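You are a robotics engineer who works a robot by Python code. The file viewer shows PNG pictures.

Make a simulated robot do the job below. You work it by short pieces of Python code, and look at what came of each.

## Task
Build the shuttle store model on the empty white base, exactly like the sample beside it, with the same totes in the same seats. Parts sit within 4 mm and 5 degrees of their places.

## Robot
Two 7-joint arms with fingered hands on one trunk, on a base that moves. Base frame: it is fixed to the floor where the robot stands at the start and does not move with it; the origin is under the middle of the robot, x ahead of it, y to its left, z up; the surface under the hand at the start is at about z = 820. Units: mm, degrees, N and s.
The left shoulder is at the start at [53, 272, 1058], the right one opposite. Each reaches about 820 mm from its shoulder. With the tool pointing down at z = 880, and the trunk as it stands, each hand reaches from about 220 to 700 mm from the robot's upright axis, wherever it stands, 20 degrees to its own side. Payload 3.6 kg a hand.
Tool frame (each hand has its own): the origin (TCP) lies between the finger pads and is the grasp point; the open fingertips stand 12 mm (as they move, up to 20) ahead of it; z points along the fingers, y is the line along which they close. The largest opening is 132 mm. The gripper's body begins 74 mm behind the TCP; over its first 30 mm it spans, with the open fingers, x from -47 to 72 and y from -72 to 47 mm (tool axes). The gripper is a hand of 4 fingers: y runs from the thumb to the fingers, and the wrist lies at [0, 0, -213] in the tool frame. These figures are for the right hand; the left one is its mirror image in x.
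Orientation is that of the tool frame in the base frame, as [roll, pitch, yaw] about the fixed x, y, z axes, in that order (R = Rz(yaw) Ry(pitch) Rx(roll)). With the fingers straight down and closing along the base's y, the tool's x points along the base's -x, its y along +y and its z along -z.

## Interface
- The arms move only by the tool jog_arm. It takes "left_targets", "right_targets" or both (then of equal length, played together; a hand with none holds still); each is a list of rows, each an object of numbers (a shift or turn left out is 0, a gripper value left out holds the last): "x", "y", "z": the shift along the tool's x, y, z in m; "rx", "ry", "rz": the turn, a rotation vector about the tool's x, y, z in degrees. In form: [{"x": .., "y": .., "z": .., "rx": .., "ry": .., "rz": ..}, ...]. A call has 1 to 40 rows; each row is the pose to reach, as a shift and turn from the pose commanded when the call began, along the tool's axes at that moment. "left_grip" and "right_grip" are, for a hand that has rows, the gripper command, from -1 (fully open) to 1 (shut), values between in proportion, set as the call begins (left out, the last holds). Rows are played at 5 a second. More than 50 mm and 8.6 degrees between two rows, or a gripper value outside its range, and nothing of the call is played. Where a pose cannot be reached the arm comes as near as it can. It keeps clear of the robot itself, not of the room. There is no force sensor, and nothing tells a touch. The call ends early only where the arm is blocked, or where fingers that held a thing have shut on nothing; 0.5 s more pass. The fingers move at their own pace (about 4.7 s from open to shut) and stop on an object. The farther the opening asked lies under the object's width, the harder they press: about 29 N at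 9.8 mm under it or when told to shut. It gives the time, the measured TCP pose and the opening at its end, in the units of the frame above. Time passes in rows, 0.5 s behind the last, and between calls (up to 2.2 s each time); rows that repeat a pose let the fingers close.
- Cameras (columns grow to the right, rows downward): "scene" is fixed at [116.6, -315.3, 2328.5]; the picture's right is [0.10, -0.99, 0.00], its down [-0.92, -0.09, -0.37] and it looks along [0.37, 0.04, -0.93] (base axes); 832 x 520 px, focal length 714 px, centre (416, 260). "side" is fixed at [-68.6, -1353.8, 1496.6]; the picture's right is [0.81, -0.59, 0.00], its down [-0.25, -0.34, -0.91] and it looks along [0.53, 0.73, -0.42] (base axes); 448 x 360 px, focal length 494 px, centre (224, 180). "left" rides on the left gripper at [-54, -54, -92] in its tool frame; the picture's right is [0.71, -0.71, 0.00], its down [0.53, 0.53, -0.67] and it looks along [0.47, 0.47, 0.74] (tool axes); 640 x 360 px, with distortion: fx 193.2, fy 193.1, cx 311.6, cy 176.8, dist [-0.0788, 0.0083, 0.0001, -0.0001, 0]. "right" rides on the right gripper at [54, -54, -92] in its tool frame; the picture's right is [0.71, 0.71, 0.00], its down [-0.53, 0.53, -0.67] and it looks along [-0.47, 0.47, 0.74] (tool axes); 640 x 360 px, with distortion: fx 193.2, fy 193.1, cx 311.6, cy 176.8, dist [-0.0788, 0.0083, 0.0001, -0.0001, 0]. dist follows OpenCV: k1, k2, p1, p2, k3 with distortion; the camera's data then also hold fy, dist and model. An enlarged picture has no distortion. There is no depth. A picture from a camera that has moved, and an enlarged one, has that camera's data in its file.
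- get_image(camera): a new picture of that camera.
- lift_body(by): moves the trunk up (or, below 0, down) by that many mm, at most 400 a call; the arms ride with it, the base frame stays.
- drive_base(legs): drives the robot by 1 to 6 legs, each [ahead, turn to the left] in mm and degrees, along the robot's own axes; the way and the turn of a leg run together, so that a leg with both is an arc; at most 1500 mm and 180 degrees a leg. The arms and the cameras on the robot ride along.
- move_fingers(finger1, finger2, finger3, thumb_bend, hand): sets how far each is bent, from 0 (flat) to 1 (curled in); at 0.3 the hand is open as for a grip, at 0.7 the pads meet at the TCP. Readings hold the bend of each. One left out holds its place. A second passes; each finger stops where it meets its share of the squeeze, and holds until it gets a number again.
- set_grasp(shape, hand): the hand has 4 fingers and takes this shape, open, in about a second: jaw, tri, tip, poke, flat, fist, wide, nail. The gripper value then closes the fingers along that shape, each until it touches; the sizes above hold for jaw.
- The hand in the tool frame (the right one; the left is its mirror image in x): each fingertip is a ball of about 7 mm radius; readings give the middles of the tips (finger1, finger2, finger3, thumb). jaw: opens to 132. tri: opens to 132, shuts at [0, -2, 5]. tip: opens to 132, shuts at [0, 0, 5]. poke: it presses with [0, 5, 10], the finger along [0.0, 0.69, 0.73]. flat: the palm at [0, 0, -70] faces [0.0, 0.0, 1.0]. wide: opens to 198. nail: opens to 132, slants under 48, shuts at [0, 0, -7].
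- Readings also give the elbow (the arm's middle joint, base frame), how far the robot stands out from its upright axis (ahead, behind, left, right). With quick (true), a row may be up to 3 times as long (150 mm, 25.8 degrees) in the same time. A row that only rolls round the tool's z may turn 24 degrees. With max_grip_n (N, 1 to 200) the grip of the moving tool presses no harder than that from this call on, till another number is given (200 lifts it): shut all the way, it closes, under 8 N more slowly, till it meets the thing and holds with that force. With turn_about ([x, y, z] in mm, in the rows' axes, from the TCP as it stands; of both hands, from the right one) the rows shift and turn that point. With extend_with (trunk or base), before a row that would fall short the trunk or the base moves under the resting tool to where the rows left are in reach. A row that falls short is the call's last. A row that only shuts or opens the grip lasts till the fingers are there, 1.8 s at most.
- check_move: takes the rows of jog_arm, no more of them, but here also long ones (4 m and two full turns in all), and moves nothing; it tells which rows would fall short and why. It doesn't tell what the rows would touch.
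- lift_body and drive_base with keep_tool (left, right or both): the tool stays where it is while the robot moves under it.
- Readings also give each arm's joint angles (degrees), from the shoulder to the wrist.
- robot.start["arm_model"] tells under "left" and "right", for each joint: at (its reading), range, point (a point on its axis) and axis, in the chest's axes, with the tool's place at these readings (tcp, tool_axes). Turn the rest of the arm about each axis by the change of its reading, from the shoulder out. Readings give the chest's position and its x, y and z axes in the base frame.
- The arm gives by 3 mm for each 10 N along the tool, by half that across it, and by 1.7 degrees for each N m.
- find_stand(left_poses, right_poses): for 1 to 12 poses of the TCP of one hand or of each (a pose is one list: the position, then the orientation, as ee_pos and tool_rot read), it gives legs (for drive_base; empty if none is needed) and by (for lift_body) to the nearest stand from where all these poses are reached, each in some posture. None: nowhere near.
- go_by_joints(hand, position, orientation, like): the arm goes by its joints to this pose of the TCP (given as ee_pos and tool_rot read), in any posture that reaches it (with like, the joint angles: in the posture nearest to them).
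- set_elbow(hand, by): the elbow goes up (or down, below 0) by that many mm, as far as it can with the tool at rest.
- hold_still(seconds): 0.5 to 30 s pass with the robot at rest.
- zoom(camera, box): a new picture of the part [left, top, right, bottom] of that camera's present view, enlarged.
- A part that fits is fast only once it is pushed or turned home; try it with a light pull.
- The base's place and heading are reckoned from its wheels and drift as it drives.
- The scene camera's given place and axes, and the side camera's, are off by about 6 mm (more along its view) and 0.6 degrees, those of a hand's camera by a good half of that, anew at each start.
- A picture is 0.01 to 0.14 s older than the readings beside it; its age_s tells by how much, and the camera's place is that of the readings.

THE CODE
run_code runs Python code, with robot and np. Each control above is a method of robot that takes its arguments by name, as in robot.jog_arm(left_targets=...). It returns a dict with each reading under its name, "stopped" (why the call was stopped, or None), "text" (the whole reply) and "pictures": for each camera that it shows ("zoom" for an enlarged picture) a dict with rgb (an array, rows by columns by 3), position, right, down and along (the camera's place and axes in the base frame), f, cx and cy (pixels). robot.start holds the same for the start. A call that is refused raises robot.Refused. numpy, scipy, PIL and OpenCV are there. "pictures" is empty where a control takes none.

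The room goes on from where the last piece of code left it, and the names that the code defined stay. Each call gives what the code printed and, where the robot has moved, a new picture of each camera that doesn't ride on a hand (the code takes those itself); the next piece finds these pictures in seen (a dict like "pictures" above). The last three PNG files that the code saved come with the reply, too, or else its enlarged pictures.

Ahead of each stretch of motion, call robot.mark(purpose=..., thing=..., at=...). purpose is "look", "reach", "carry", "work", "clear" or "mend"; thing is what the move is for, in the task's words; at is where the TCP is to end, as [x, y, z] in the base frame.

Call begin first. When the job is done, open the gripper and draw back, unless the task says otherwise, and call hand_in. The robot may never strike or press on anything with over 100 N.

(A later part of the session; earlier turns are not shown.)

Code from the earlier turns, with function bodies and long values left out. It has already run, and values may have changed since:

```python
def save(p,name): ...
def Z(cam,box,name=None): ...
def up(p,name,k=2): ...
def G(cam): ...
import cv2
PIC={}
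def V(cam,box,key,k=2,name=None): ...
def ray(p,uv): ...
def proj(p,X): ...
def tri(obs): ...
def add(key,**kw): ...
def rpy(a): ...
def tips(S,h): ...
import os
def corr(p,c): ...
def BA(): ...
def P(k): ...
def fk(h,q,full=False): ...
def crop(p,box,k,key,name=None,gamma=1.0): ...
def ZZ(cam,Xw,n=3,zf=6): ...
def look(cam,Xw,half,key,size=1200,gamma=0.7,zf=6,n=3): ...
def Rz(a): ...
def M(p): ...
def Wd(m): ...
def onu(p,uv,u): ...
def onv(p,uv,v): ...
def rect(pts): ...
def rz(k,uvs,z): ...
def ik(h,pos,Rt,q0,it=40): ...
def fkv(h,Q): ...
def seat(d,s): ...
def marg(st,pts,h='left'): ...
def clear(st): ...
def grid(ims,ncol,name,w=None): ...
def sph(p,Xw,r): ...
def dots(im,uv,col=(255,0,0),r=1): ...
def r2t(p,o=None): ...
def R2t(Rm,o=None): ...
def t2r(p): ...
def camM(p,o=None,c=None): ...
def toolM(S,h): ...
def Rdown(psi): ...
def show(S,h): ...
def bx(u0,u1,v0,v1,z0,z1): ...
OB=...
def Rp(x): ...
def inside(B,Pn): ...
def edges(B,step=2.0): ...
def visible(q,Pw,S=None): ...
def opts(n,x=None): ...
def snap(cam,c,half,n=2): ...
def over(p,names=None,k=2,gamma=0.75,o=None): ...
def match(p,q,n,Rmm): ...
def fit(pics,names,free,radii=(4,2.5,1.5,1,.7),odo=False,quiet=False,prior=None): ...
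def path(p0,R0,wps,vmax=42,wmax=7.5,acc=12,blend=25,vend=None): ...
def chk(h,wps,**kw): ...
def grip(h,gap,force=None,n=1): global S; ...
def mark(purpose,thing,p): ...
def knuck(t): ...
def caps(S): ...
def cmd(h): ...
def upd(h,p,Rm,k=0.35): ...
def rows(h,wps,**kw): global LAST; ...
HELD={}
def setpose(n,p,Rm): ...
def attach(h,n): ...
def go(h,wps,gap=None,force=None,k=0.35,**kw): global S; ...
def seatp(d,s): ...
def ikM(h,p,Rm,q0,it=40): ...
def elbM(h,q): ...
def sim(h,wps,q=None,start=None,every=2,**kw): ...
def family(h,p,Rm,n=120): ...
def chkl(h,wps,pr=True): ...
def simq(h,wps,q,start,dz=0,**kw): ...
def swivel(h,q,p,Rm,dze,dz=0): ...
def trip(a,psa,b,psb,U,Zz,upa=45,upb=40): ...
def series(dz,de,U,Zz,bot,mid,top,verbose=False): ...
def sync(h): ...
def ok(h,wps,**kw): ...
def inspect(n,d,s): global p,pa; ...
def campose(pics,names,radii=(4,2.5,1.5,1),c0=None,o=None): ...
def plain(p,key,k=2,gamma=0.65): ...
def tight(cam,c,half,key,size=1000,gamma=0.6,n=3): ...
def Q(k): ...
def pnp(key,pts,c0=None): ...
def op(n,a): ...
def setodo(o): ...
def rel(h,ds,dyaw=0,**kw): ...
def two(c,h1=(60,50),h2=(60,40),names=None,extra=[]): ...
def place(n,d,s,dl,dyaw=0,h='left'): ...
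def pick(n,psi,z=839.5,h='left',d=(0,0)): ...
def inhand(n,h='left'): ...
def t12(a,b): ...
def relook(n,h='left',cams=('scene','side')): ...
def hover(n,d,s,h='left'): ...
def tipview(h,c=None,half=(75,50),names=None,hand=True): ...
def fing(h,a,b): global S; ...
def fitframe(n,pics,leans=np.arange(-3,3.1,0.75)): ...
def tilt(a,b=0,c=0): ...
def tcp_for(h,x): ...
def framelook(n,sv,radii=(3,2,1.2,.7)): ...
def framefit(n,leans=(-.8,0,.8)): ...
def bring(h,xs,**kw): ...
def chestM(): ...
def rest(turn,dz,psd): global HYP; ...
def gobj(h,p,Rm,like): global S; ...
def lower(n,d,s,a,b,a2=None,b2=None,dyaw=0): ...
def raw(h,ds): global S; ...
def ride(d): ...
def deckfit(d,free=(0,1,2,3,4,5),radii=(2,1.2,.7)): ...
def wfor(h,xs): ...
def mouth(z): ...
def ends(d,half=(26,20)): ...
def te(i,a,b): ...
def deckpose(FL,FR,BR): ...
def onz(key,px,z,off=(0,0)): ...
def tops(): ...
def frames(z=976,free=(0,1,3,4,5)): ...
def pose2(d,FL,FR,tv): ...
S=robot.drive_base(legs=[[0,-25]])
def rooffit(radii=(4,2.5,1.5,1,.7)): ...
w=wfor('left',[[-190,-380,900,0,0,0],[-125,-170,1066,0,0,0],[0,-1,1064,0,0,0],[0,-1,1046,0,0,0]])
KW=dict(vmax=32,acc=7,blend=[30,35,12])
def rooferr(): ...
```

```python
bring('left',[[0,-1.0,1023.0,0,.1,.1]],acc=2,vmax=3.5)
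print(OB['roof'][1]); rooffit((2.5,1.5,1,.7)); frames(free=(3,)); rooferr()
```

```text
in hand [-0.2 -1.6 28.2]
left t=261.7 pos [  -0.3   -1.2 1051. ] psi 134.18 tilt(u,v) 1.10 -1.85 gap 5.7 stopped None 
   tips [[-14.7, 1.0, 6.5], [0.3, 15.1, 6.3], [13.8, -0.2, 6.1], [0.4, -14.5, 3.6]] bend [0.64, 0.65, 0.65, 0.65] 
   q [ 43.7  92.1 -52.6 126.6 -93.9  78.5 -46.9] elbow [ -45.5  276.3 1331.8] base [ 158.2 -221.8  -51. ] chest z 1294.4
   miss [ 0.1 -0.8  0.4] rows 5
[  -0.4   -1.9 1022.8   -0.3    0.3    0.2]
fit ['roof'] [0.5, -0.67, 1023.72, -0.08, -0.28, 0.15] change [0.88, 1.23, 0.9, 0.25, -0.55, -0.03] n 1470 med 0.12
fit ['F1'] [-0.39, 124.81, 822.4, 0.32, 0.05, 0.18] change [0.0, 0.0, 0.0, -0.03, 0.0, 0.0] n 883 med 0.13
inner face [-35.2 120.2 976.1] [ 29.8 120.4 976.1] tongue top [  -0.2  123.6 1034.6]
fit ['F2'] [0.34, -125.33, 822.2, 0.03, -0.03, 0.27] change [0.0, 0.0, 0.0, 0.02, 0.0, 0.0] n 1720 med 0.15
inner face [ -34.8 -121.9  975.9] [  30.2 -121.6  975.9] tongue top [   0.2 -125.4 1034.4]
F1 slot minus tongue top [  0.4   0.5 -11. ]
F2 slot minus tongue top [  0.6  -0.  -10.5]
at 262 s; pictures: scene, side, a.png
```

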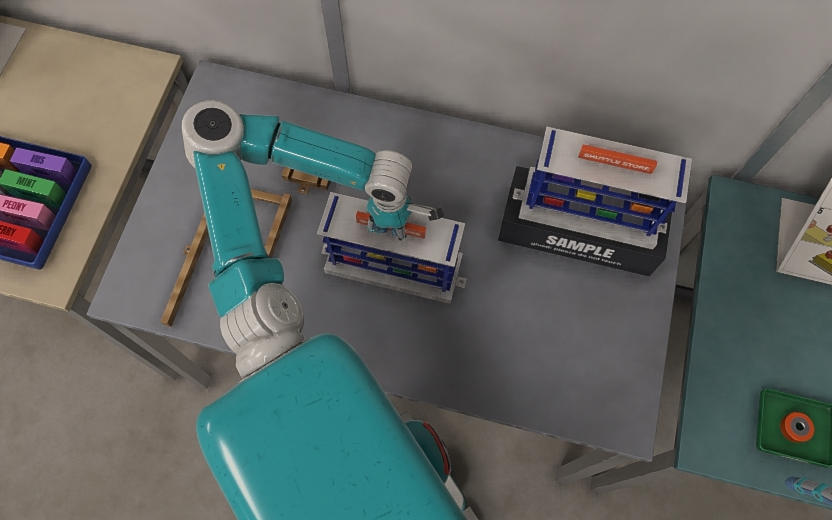

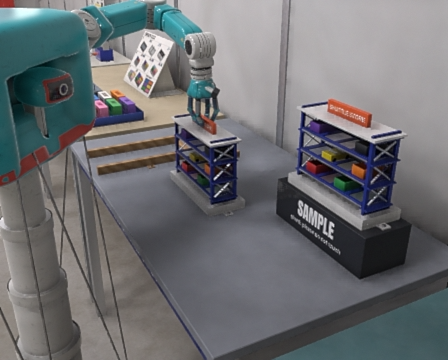

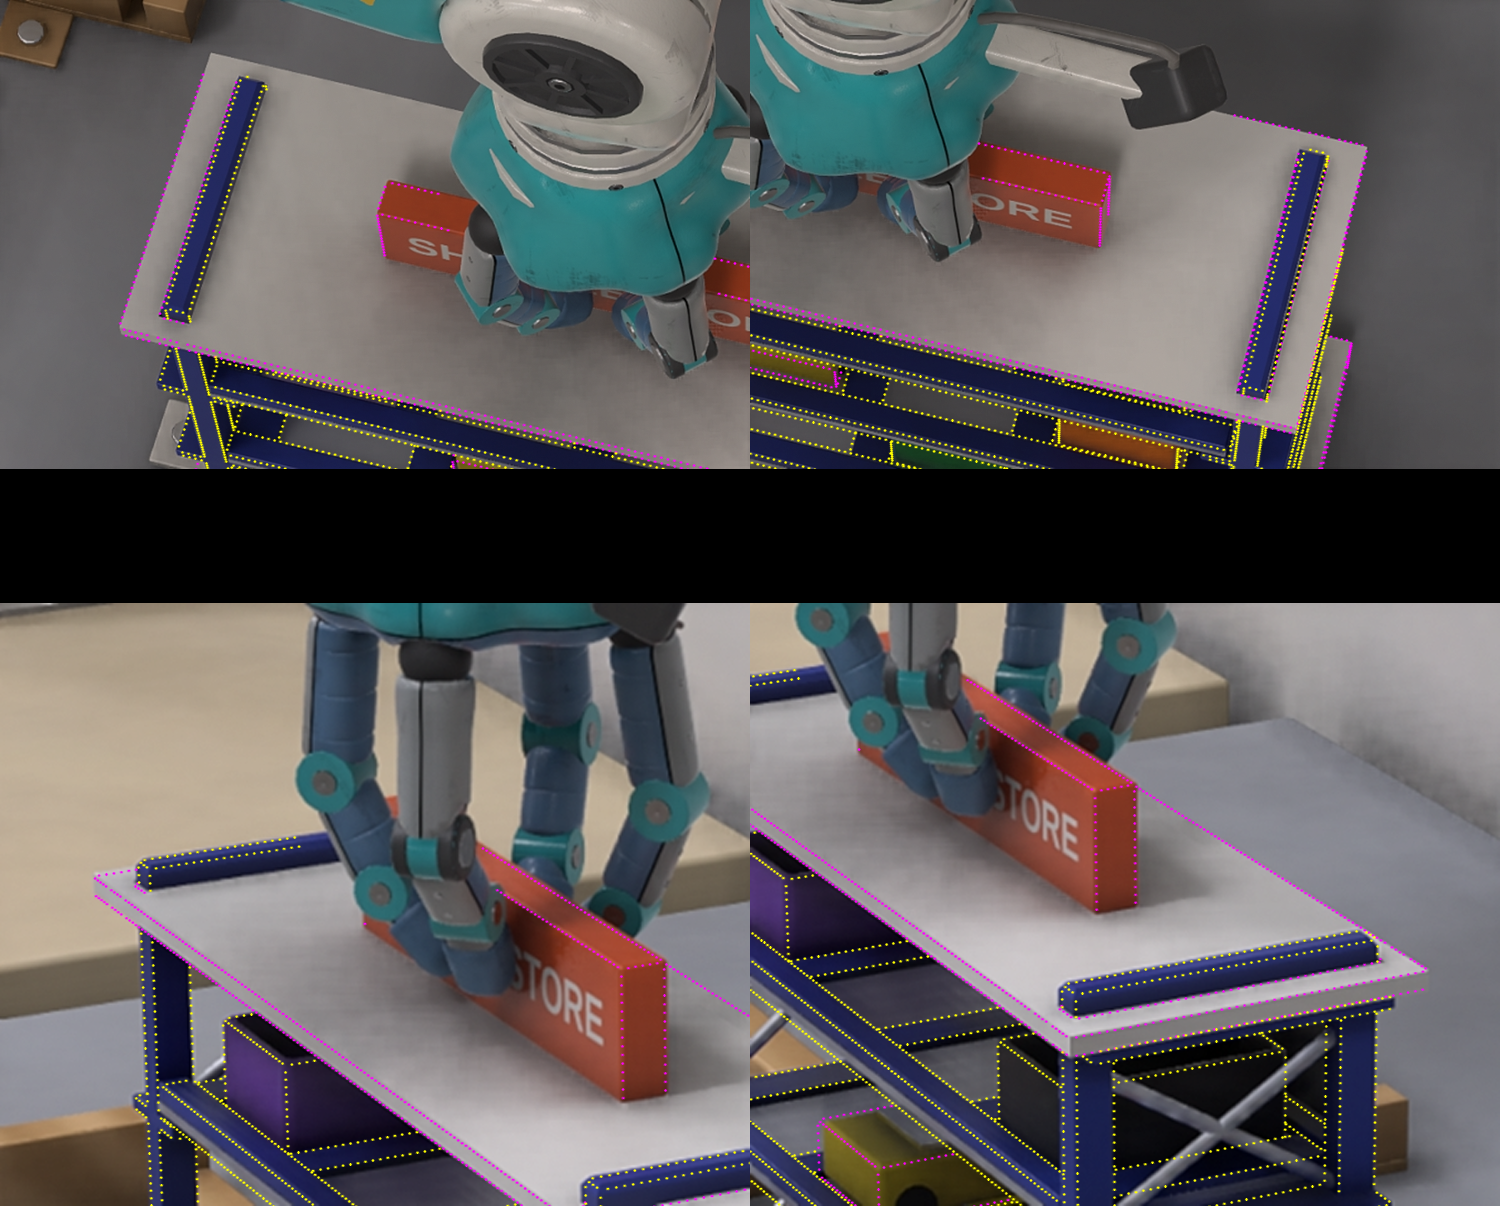

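```python
mark('clear','roof',[-190,-270,1090])
grip('left',44); HELD.pop('left'); sync('left')
rooffit((2,1.5,1,.7))
def raw_(cam,c,half):
    a=tight(cam,c,half,'z',size=900); os.remove('z.png'); im=a['rgb']; return cv2.resize(im,(750,int(750*im.shape[0]/im.shape[1])),interpolation=cv2.INTER_AREA)
sc=tri([(camM({**seen['scene'],'cam':'scene'}),np.array([600,195.])),(camM({**seen['side'],'cam':'side'}),np.array([347,165.]))]); print(sc)
SC=sc[0]
grid([raw_('scene',[0,0,945],(185,120)),raw_('scene',SC,(185,120)),raw_('side',[0,0,945],(140,170)),raw_('side',SC,(140,170))],2,'a.png')
w=[([0,-1,1100],134),([-190,-270,1090],134)]
chk('left',w); sim('left',w,every=3)
```

```text
left t=262.9 pos [  -1.9   -1.1 1049.5] psi 134.18 tilt(u,v) 1.18 -1.78 gap 42.9 stopped None 
   tips [[-28.4, -0.5, 5.3], [0.6, 29.5, 5.3], [28.5, 0.1, 5.9], [-0.6, -28.4, 5.0]] bend [0.56, 0.57, 0.57, 0.57] 
   q [ 43.6  92.  -52.7 126.6 -94.   78.4 -46.8] elbow [ -48.2  277.  1329. ] base [ 158.2 -221.8  -51. ] chest z 1294.4
fit ['roof'] [0.2, -1.16, 1023.88, 0.06, -0.36, 0.09] change [-0.29, -0.48, 0.17, 0.14, -0.08, -0.06] n 1505 med 0.13
(array([ 189.8, -395.2, 1020.5]), [7.4, 7.4])
13 rows: every row is in reach
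left fingertips at the last pose, as now bent (base frame): [[471.0, -489.0, 1085.0], [479.0, -449.0, 1085.0], [438.0, -442.0, 1084.0], [432.0, -481.0, 1085.0]]
1 [  -2.   -1. 1056.] True [ 44.  92. -52. 126. -93.  79. -47.] [ -46.  275. 1330.]
4 [ -22.  -33. 1099.] True [ 51.  89. -49. 128. -87.  86. -43.] [ -34.  256. 1331.]
7 [ -92. -131. 1095.] True [ 62.  65. -54. 127. -92.  95. -21.] [   3.  141. 1282.]
10 [-160. -228. 1092.] True [ 71.  43. -60. 118. -96.  99.  -8.] [  -9.   15. 1262.]
13 [-190. -270. 1090.] True [ 74.  34. -62. 111. -97.  99.  -6.] [ -28.  -34. 1261.]
at 263 s; pictures: scene, side, a.png
```

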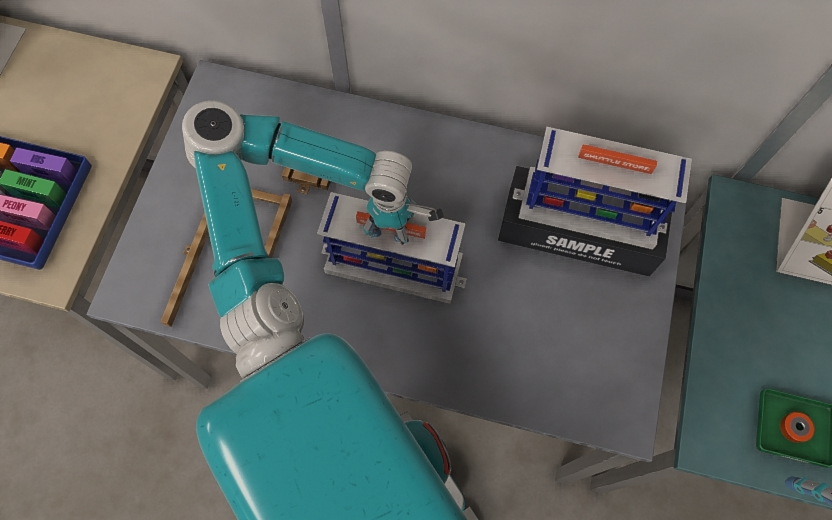

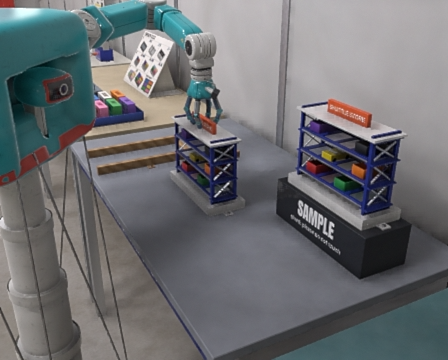

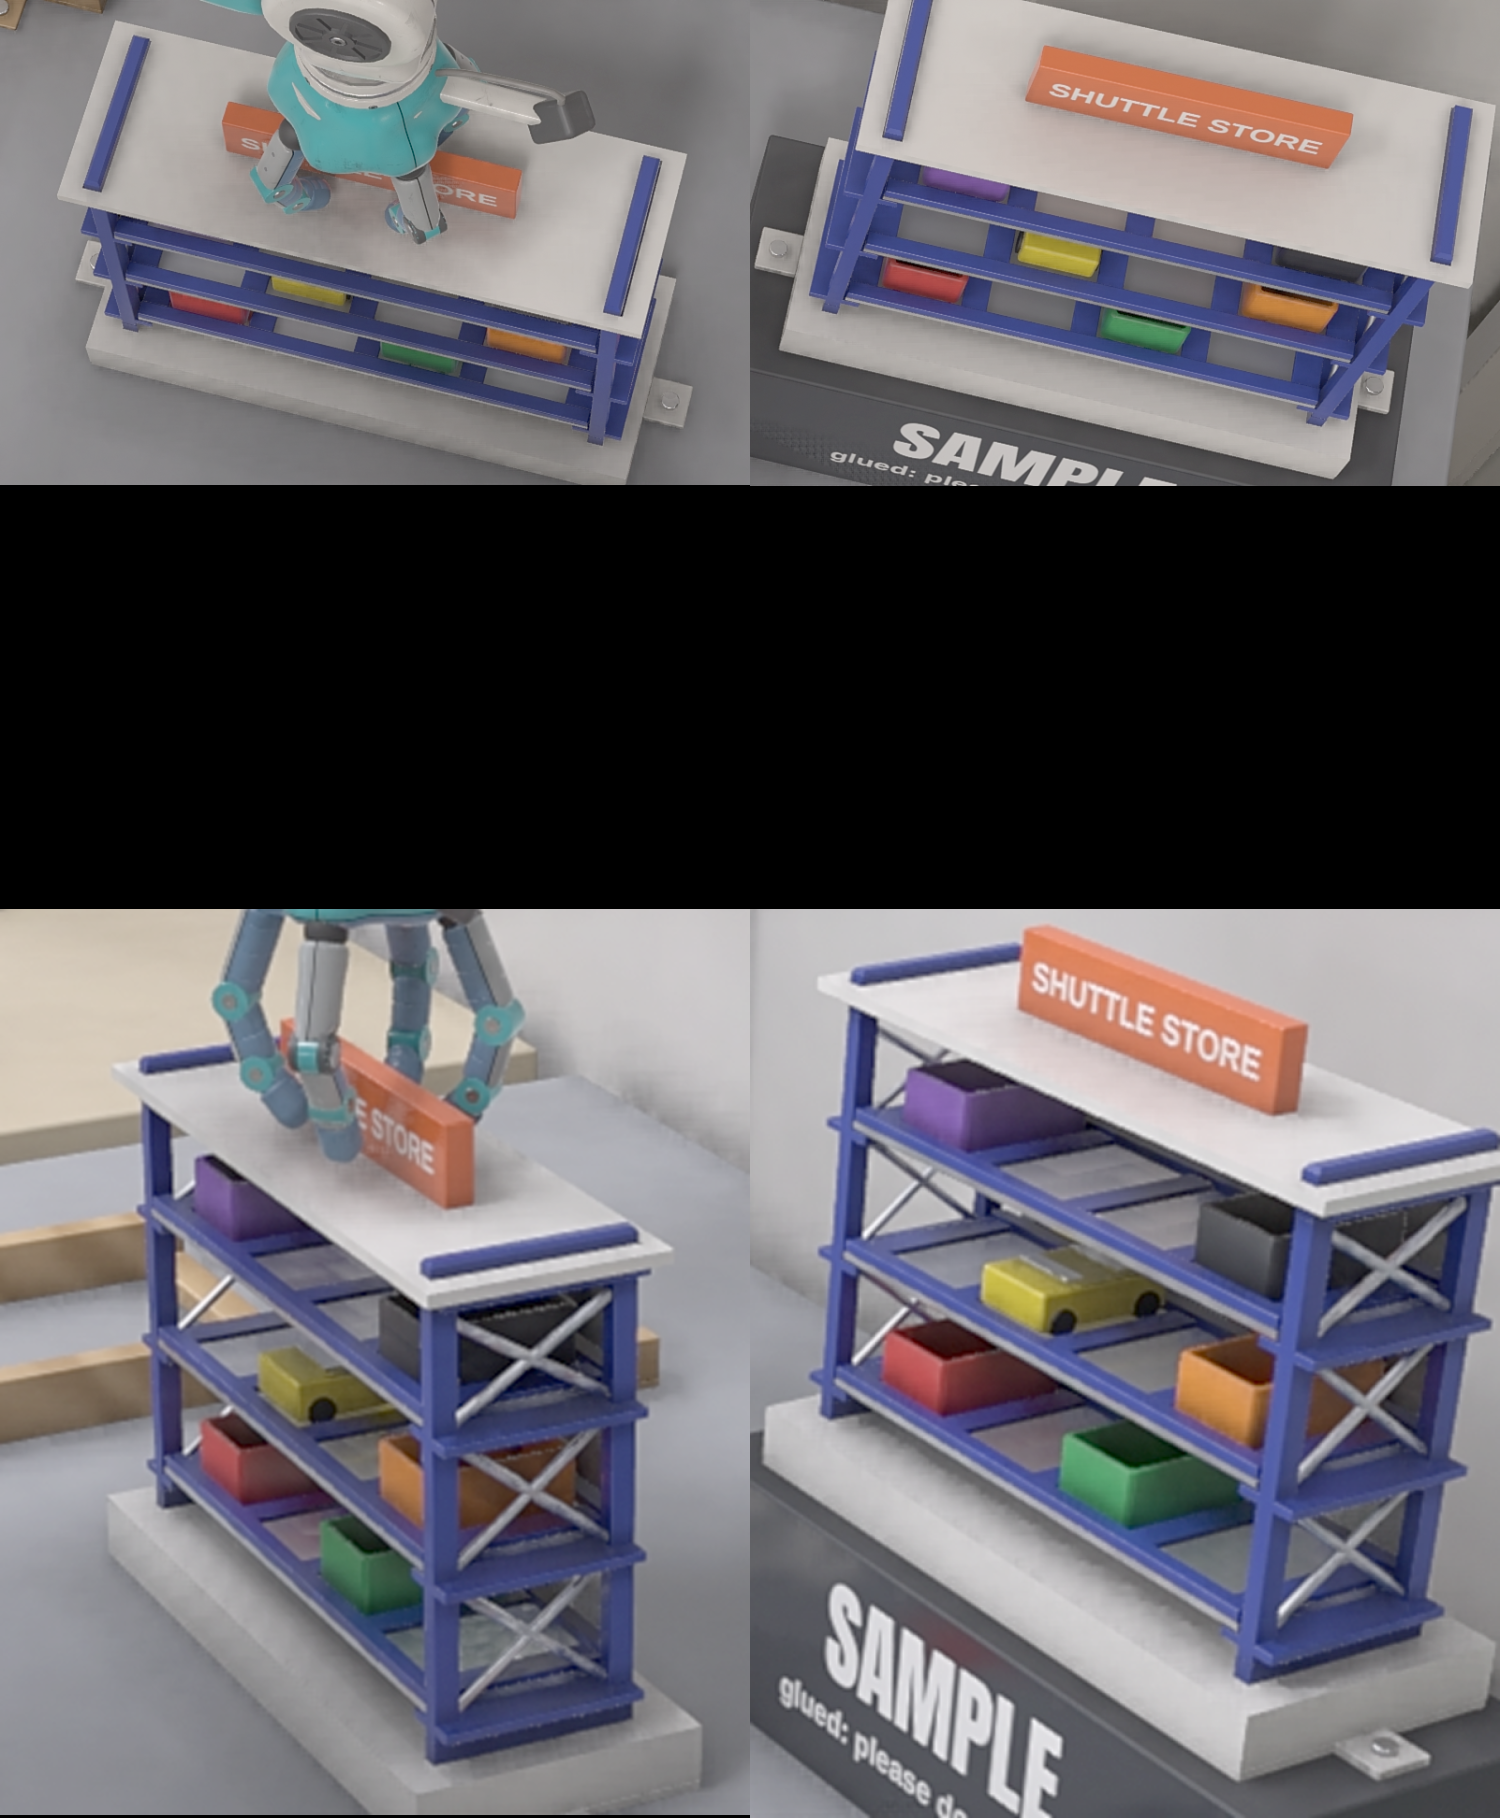

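```python
import copy
SAVE=copy.deepcopy(OB)
for d,z in(('D1',860.4),('D3',915.4),('D2',970.4)): OB[d][1]=np.array([0,0,z,0,0,0.])
NOM={'red':(1,1),'green':(1,3),'shuttle':(3,2),'orange':(3,4),'purple':(2,1),'black':(2,4)}
for t,(d,s) in NOM.items(): OB[t][1]=np.array([*seatp(d,s),0,0,0.])
ims=[]
for t in NOM:
    c=OB[t][1][:3]+[-20,0,10]
    a=tight('side',c,(50,32),'z',size=800); os.remove('z.png'); ims.append(cv2.resize(over(a,k=750/a['rgb'].shape[1],gamma=.9),(750,480)))
grid(ims,2,'b.png')
for t in NOM:
    c=OB[t][1][:3]+[-15,0,10]; fit([snap('scene',c,55),snap('side',c,55)],t,(0,1,2,5),radii=(2.5,1.5,1,.7))
print('base',OB['base'][1])
# sample: base corner, roof corner
for key,c in(('mine base',[-55,-145,845]),('mine roof',[-47,-140,1028])): pass
two(SC+[-55,-155,-70],h1=(60,45),h2=(60,45)); PIC['sb1'],PIC['sb2']=PIC['t1'],PIC['t2']
```

```text
fit ['red'] [-1.23, 83.01, 866.94, 0.0, 0.0, -0.45] change [-1.23, -0.69, 2.04, 0.0, 0.0, -0.45] n 90 med 0.06
fit ['green'] [0.53, -28.24, 865.49, 0.0, 0.0, -1.27] change [0.53, -0.34, 0.59, 0.0, 0.0, -1.27] n 84 med 0.05
fit ['shuttle'] [0.31, 26.53, 921.63, 0.0, 0.0, 0.44] change [0.31, -1.37, 1.73, 0.0, 0.0, 0.44] n 131 med 0.09
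fit ['orange'] [-0.56, -84.27, 921.96, 0.0, 0.0, -2.12] change [-0.56, -0.57, 2.06, 0.0, 0.0, -2.12] n 122 med 0.13
fit ['purple'] [0.58, 83.51, 977.11, 0.0, 0.0, -1.51] change [0.58, -0.19, 2.21, 0.0, 0.0, -1.51] n 58 med 0.10
fit ['black'] [0.68, -83.99, 976.05, 0.0, 0.0, 0.19] change [0.68, -0.29, 1.15, 0.0, 0.0, 0.19] n 92 med 0.10
base [  0.    0.  819.3   0.    0.    0. ]
at 263 s; pictures: b.png, a.png
```

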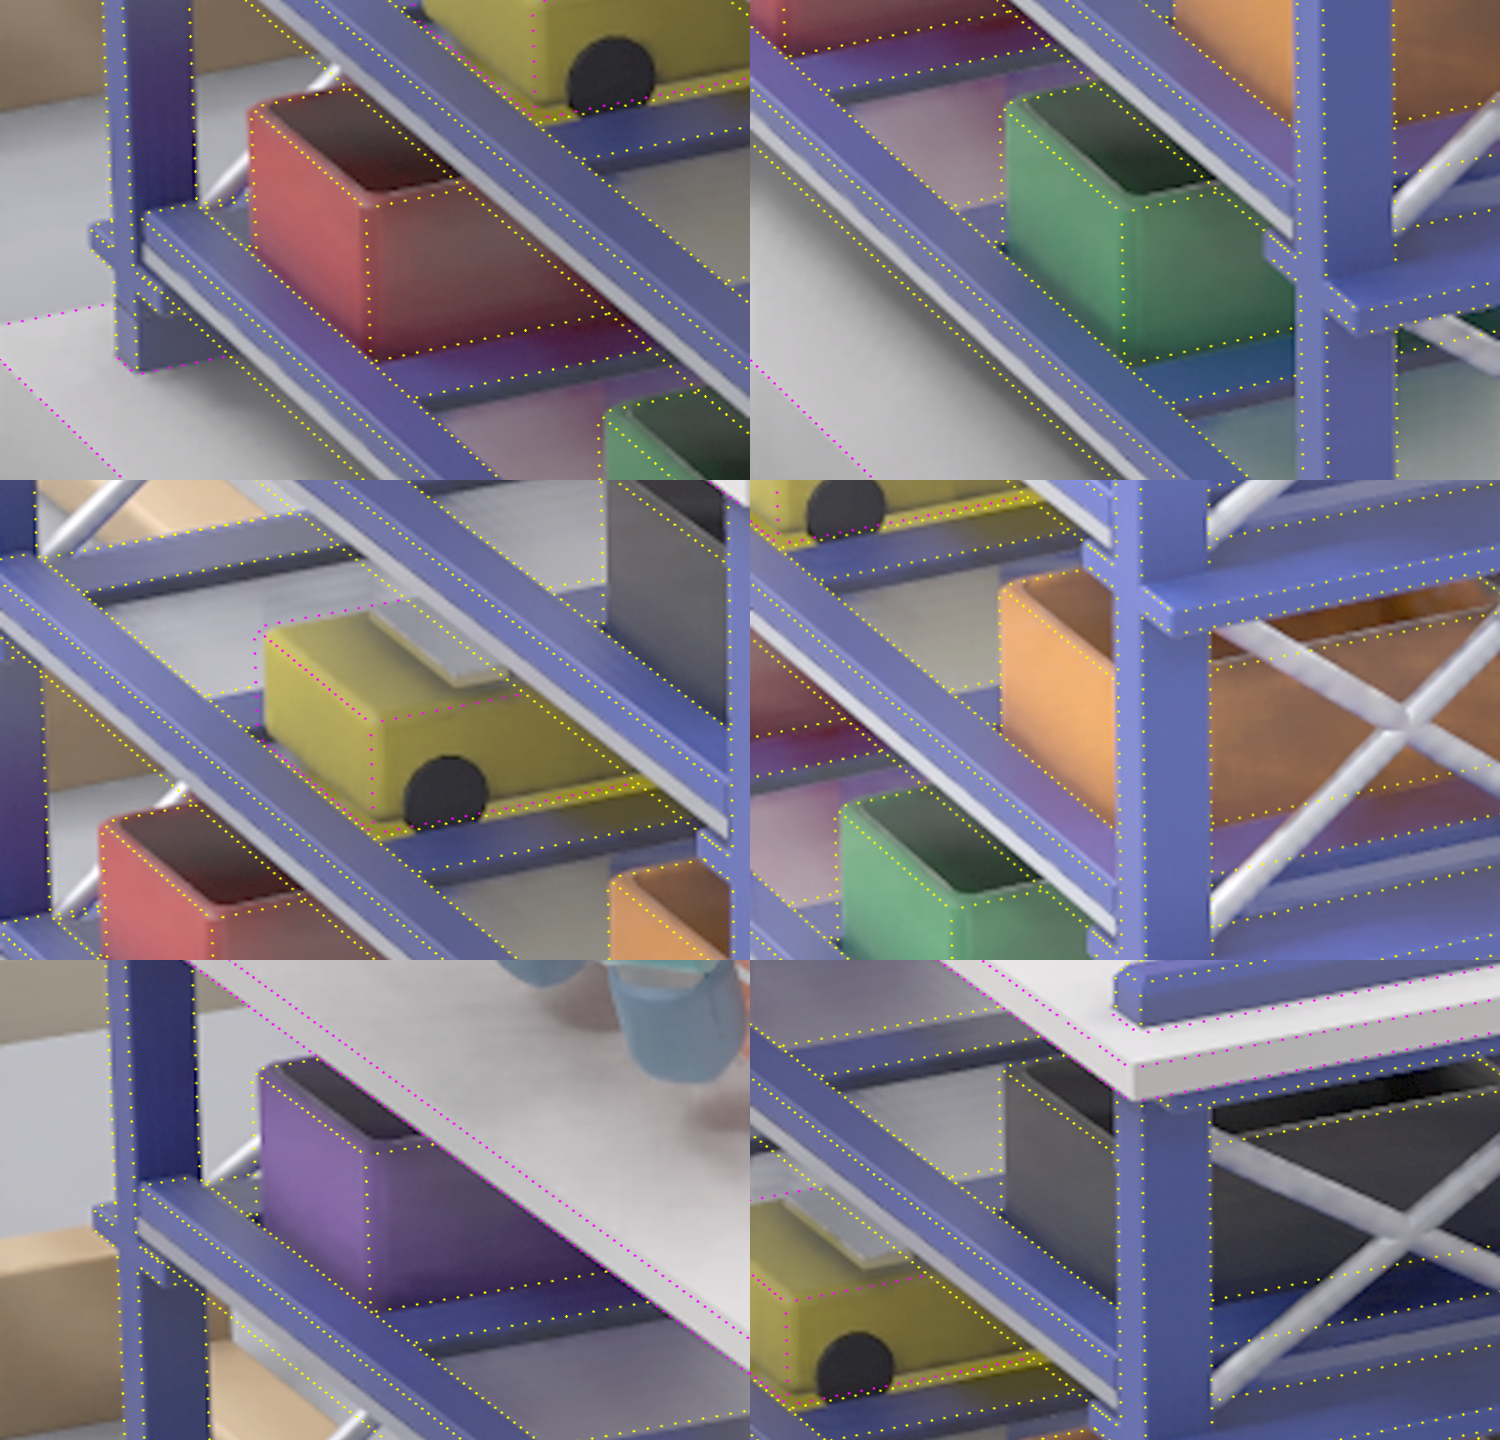

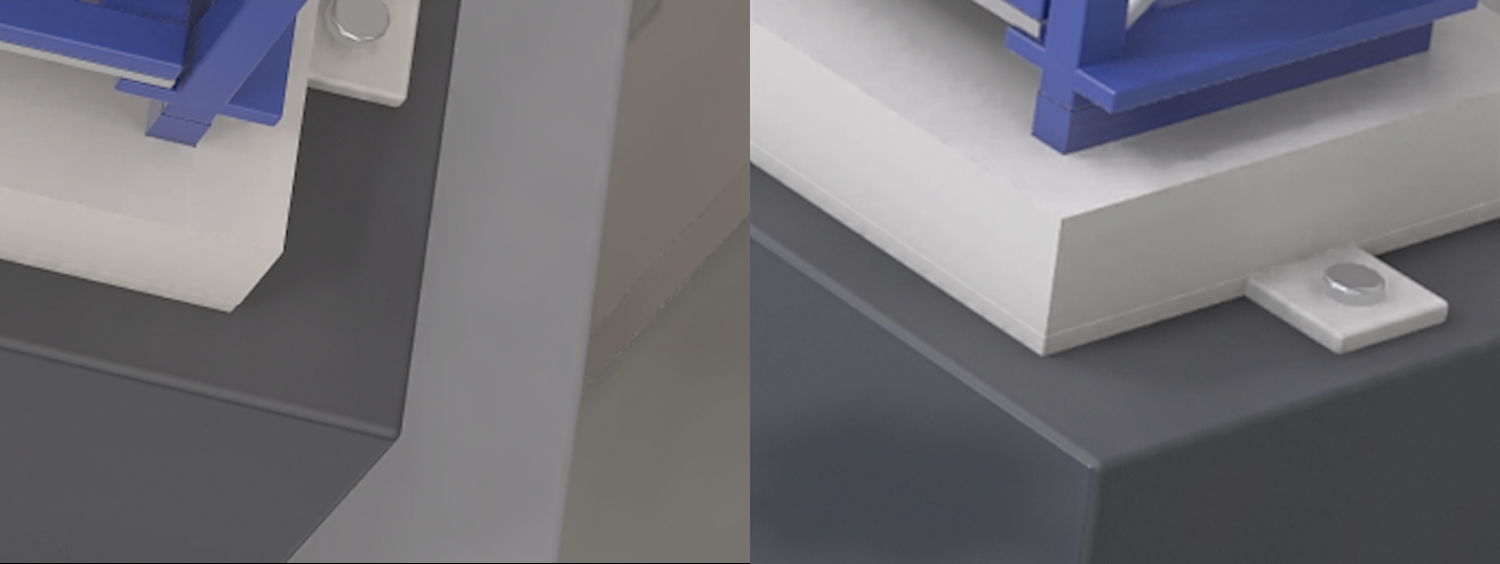

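```python
bc=t12((284,250),(1060,219)); T=bc-np.array([-55,-145,844.85]); print('shift',T,'ledge corner rel',t12((281,114),(1112,93))-T)
MINE=copy.deepcopy(OB)
for t,(d,s) in NOM.items(): OB[t][1]=np.array([*seatp(d,s),0,0,0.])
for n in OB: OB[n][1][:3]+=T
ims=[]
for c in([-20,60,900],[-20,-70,900],[-20,60,1000],[-20,-70,1000]):
    a=tight('side',np.array(c)+T,(80,60),'z',size=900); os.remove('z.png'); ims.append(cv2.resize(over(a,k=750/a['rgb'].shape[1],gamma=.9),(750,562)))
grid(ims,2,'a.png')
for t in list(NOM)+['roof']:
    c=OB[t][1][:3]+[-15,0,10]; hf=150 if t=='roof' else 55; xx=fit([snap('scene',c,hf),snap('side',c,hf)],t,(0,1,2,5),radii=(2.5,1.5,1,.7),quiet=True)
    print(t,'mine minus sample',MINE[t][1][:3]-(xx[:3]-T))
for n in OB: OB[n][1]=MINE[n][1].copy()
```

```text
(array([ 134.8, -534.3,  954. ]), [0.1, 0.1])
(array([ 150.2, -526.7,  969.7]), [0.2, 0.2])
shift [ 189.8 -389.3  109.2] ledge corner rel [ -39.6 -137.4  860.5]
red mine minus sample [-0.6  0.3 -0.4]
green mine minus sample [ 1.1  1.  -1.8]
shuttle mine minus sample [-0.  -0.9  1.8]
orange mine minus sample [ 0.1  0.2 -0.3]
purple mine minus sample [-0.7 -1.1  1. ]
black mine minus sample [ 1.3  0.9 -1. ]
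roof mine minus sample [ 0.5 -0.4  0.1]
at 263 s; pictures: a.png
```

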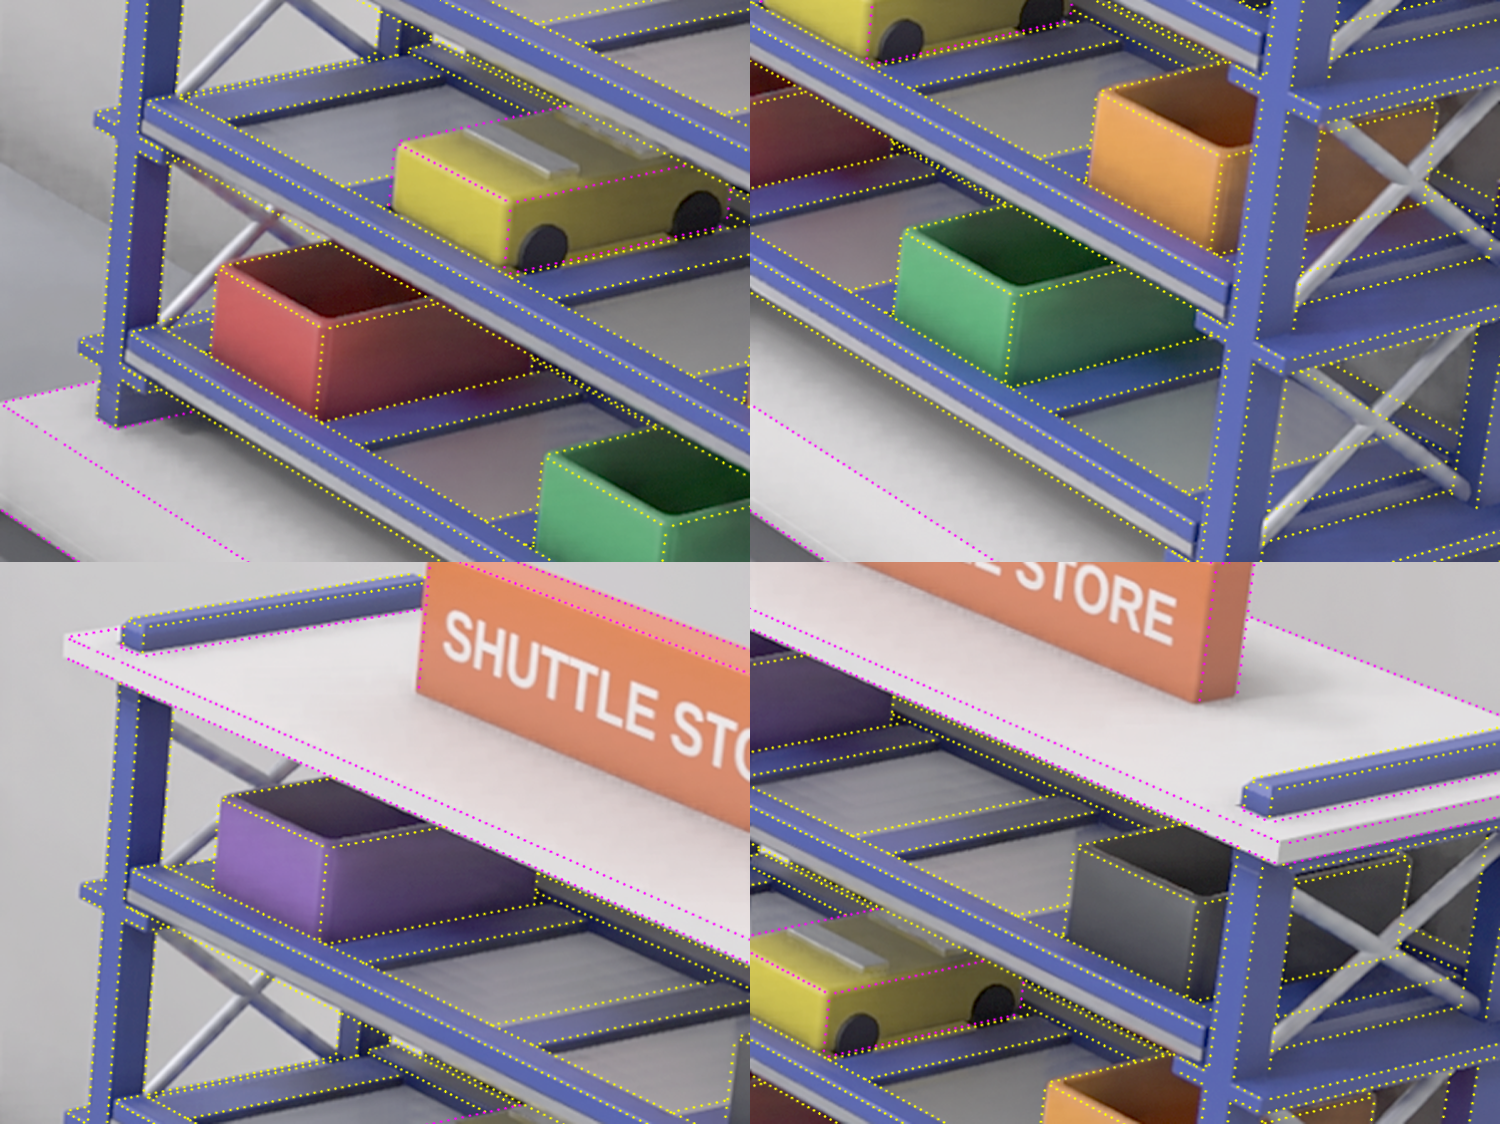

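```python
go('left',w,gap=132)
show(S,'right')
rooffit((2,1.5,1,.7))
grid([raw_('side',[0,0,945],(150,175)),raw_('side',T+[0,0,945],(165,192))],2,'a.png')
```

```text
left t=266.0 pos [-188.8 -271.3 1091.6] psi 133.68 tilt(u,v) -0.08 -0.35 gap 130.9 stopped None 
   tips [[-73.4, 0.0, 4.1], [0.4, 73.2, 5.2], [72.8, -0.1, 4.8], [-0.3, -73.1, 4.9]] bend [0.3, 0.3, 0.3, 0.31] 
   q [ 73.9  34.2 -62.  110.9 -97.3  99.7  -6. ] elbow [ -28.4  -34.5 1261.9] base [ 158.2 -221.8  -51. ] chest z 1294.4
   miss [ 1.2 -1.3  1.6] rows 13
right t=266.0 pos [-428.1 -650.8 1473.8] psi 138.18 tilt(u,v) 0.07 -0.07 gap 131.8 stopped None 
   tips [[71.6, 0.1, 5.7], [0.8, 71.4, 4.5], [-72.1, 0.5, 5.0], [0.6, -73.1, 4.6]] bend [0.3, 0.3, 0.3, 0.3] 
   q [ 137.4   63.2 -111.3   56.3  -52.   114.9  107.8] elbow [-650.6 -525.8 1552.2] base [ 158.2 -221.8  -51. ] chest z 1294.4
fit ['roof'] [-0.11, -1.55, 1024.64, 0.2, -0.21, 0.13] change [-0.31, -0.4, 0.75, 0.14, 0.15, 0.04] n 834 med 0.17
at 266 s; pictures: scene, side, a.png
```

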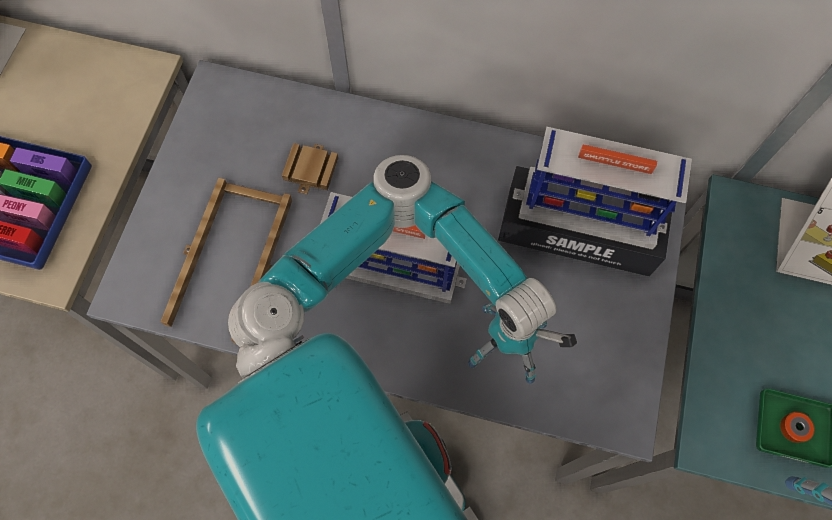

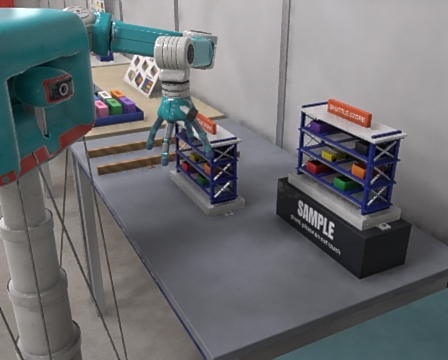

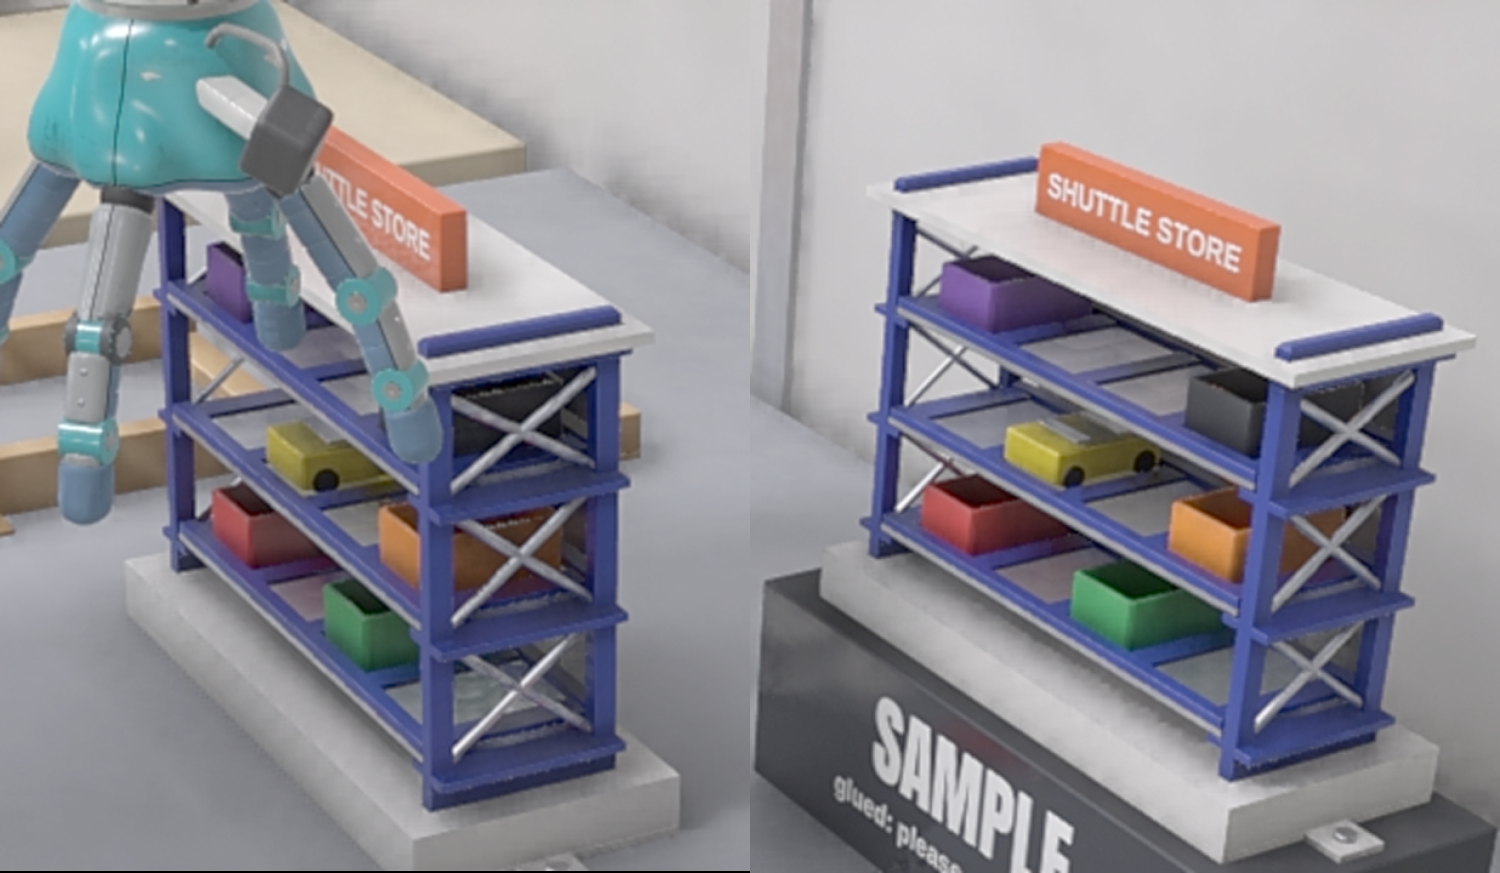

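Request:
hand_in()

```text
Handed in.
```

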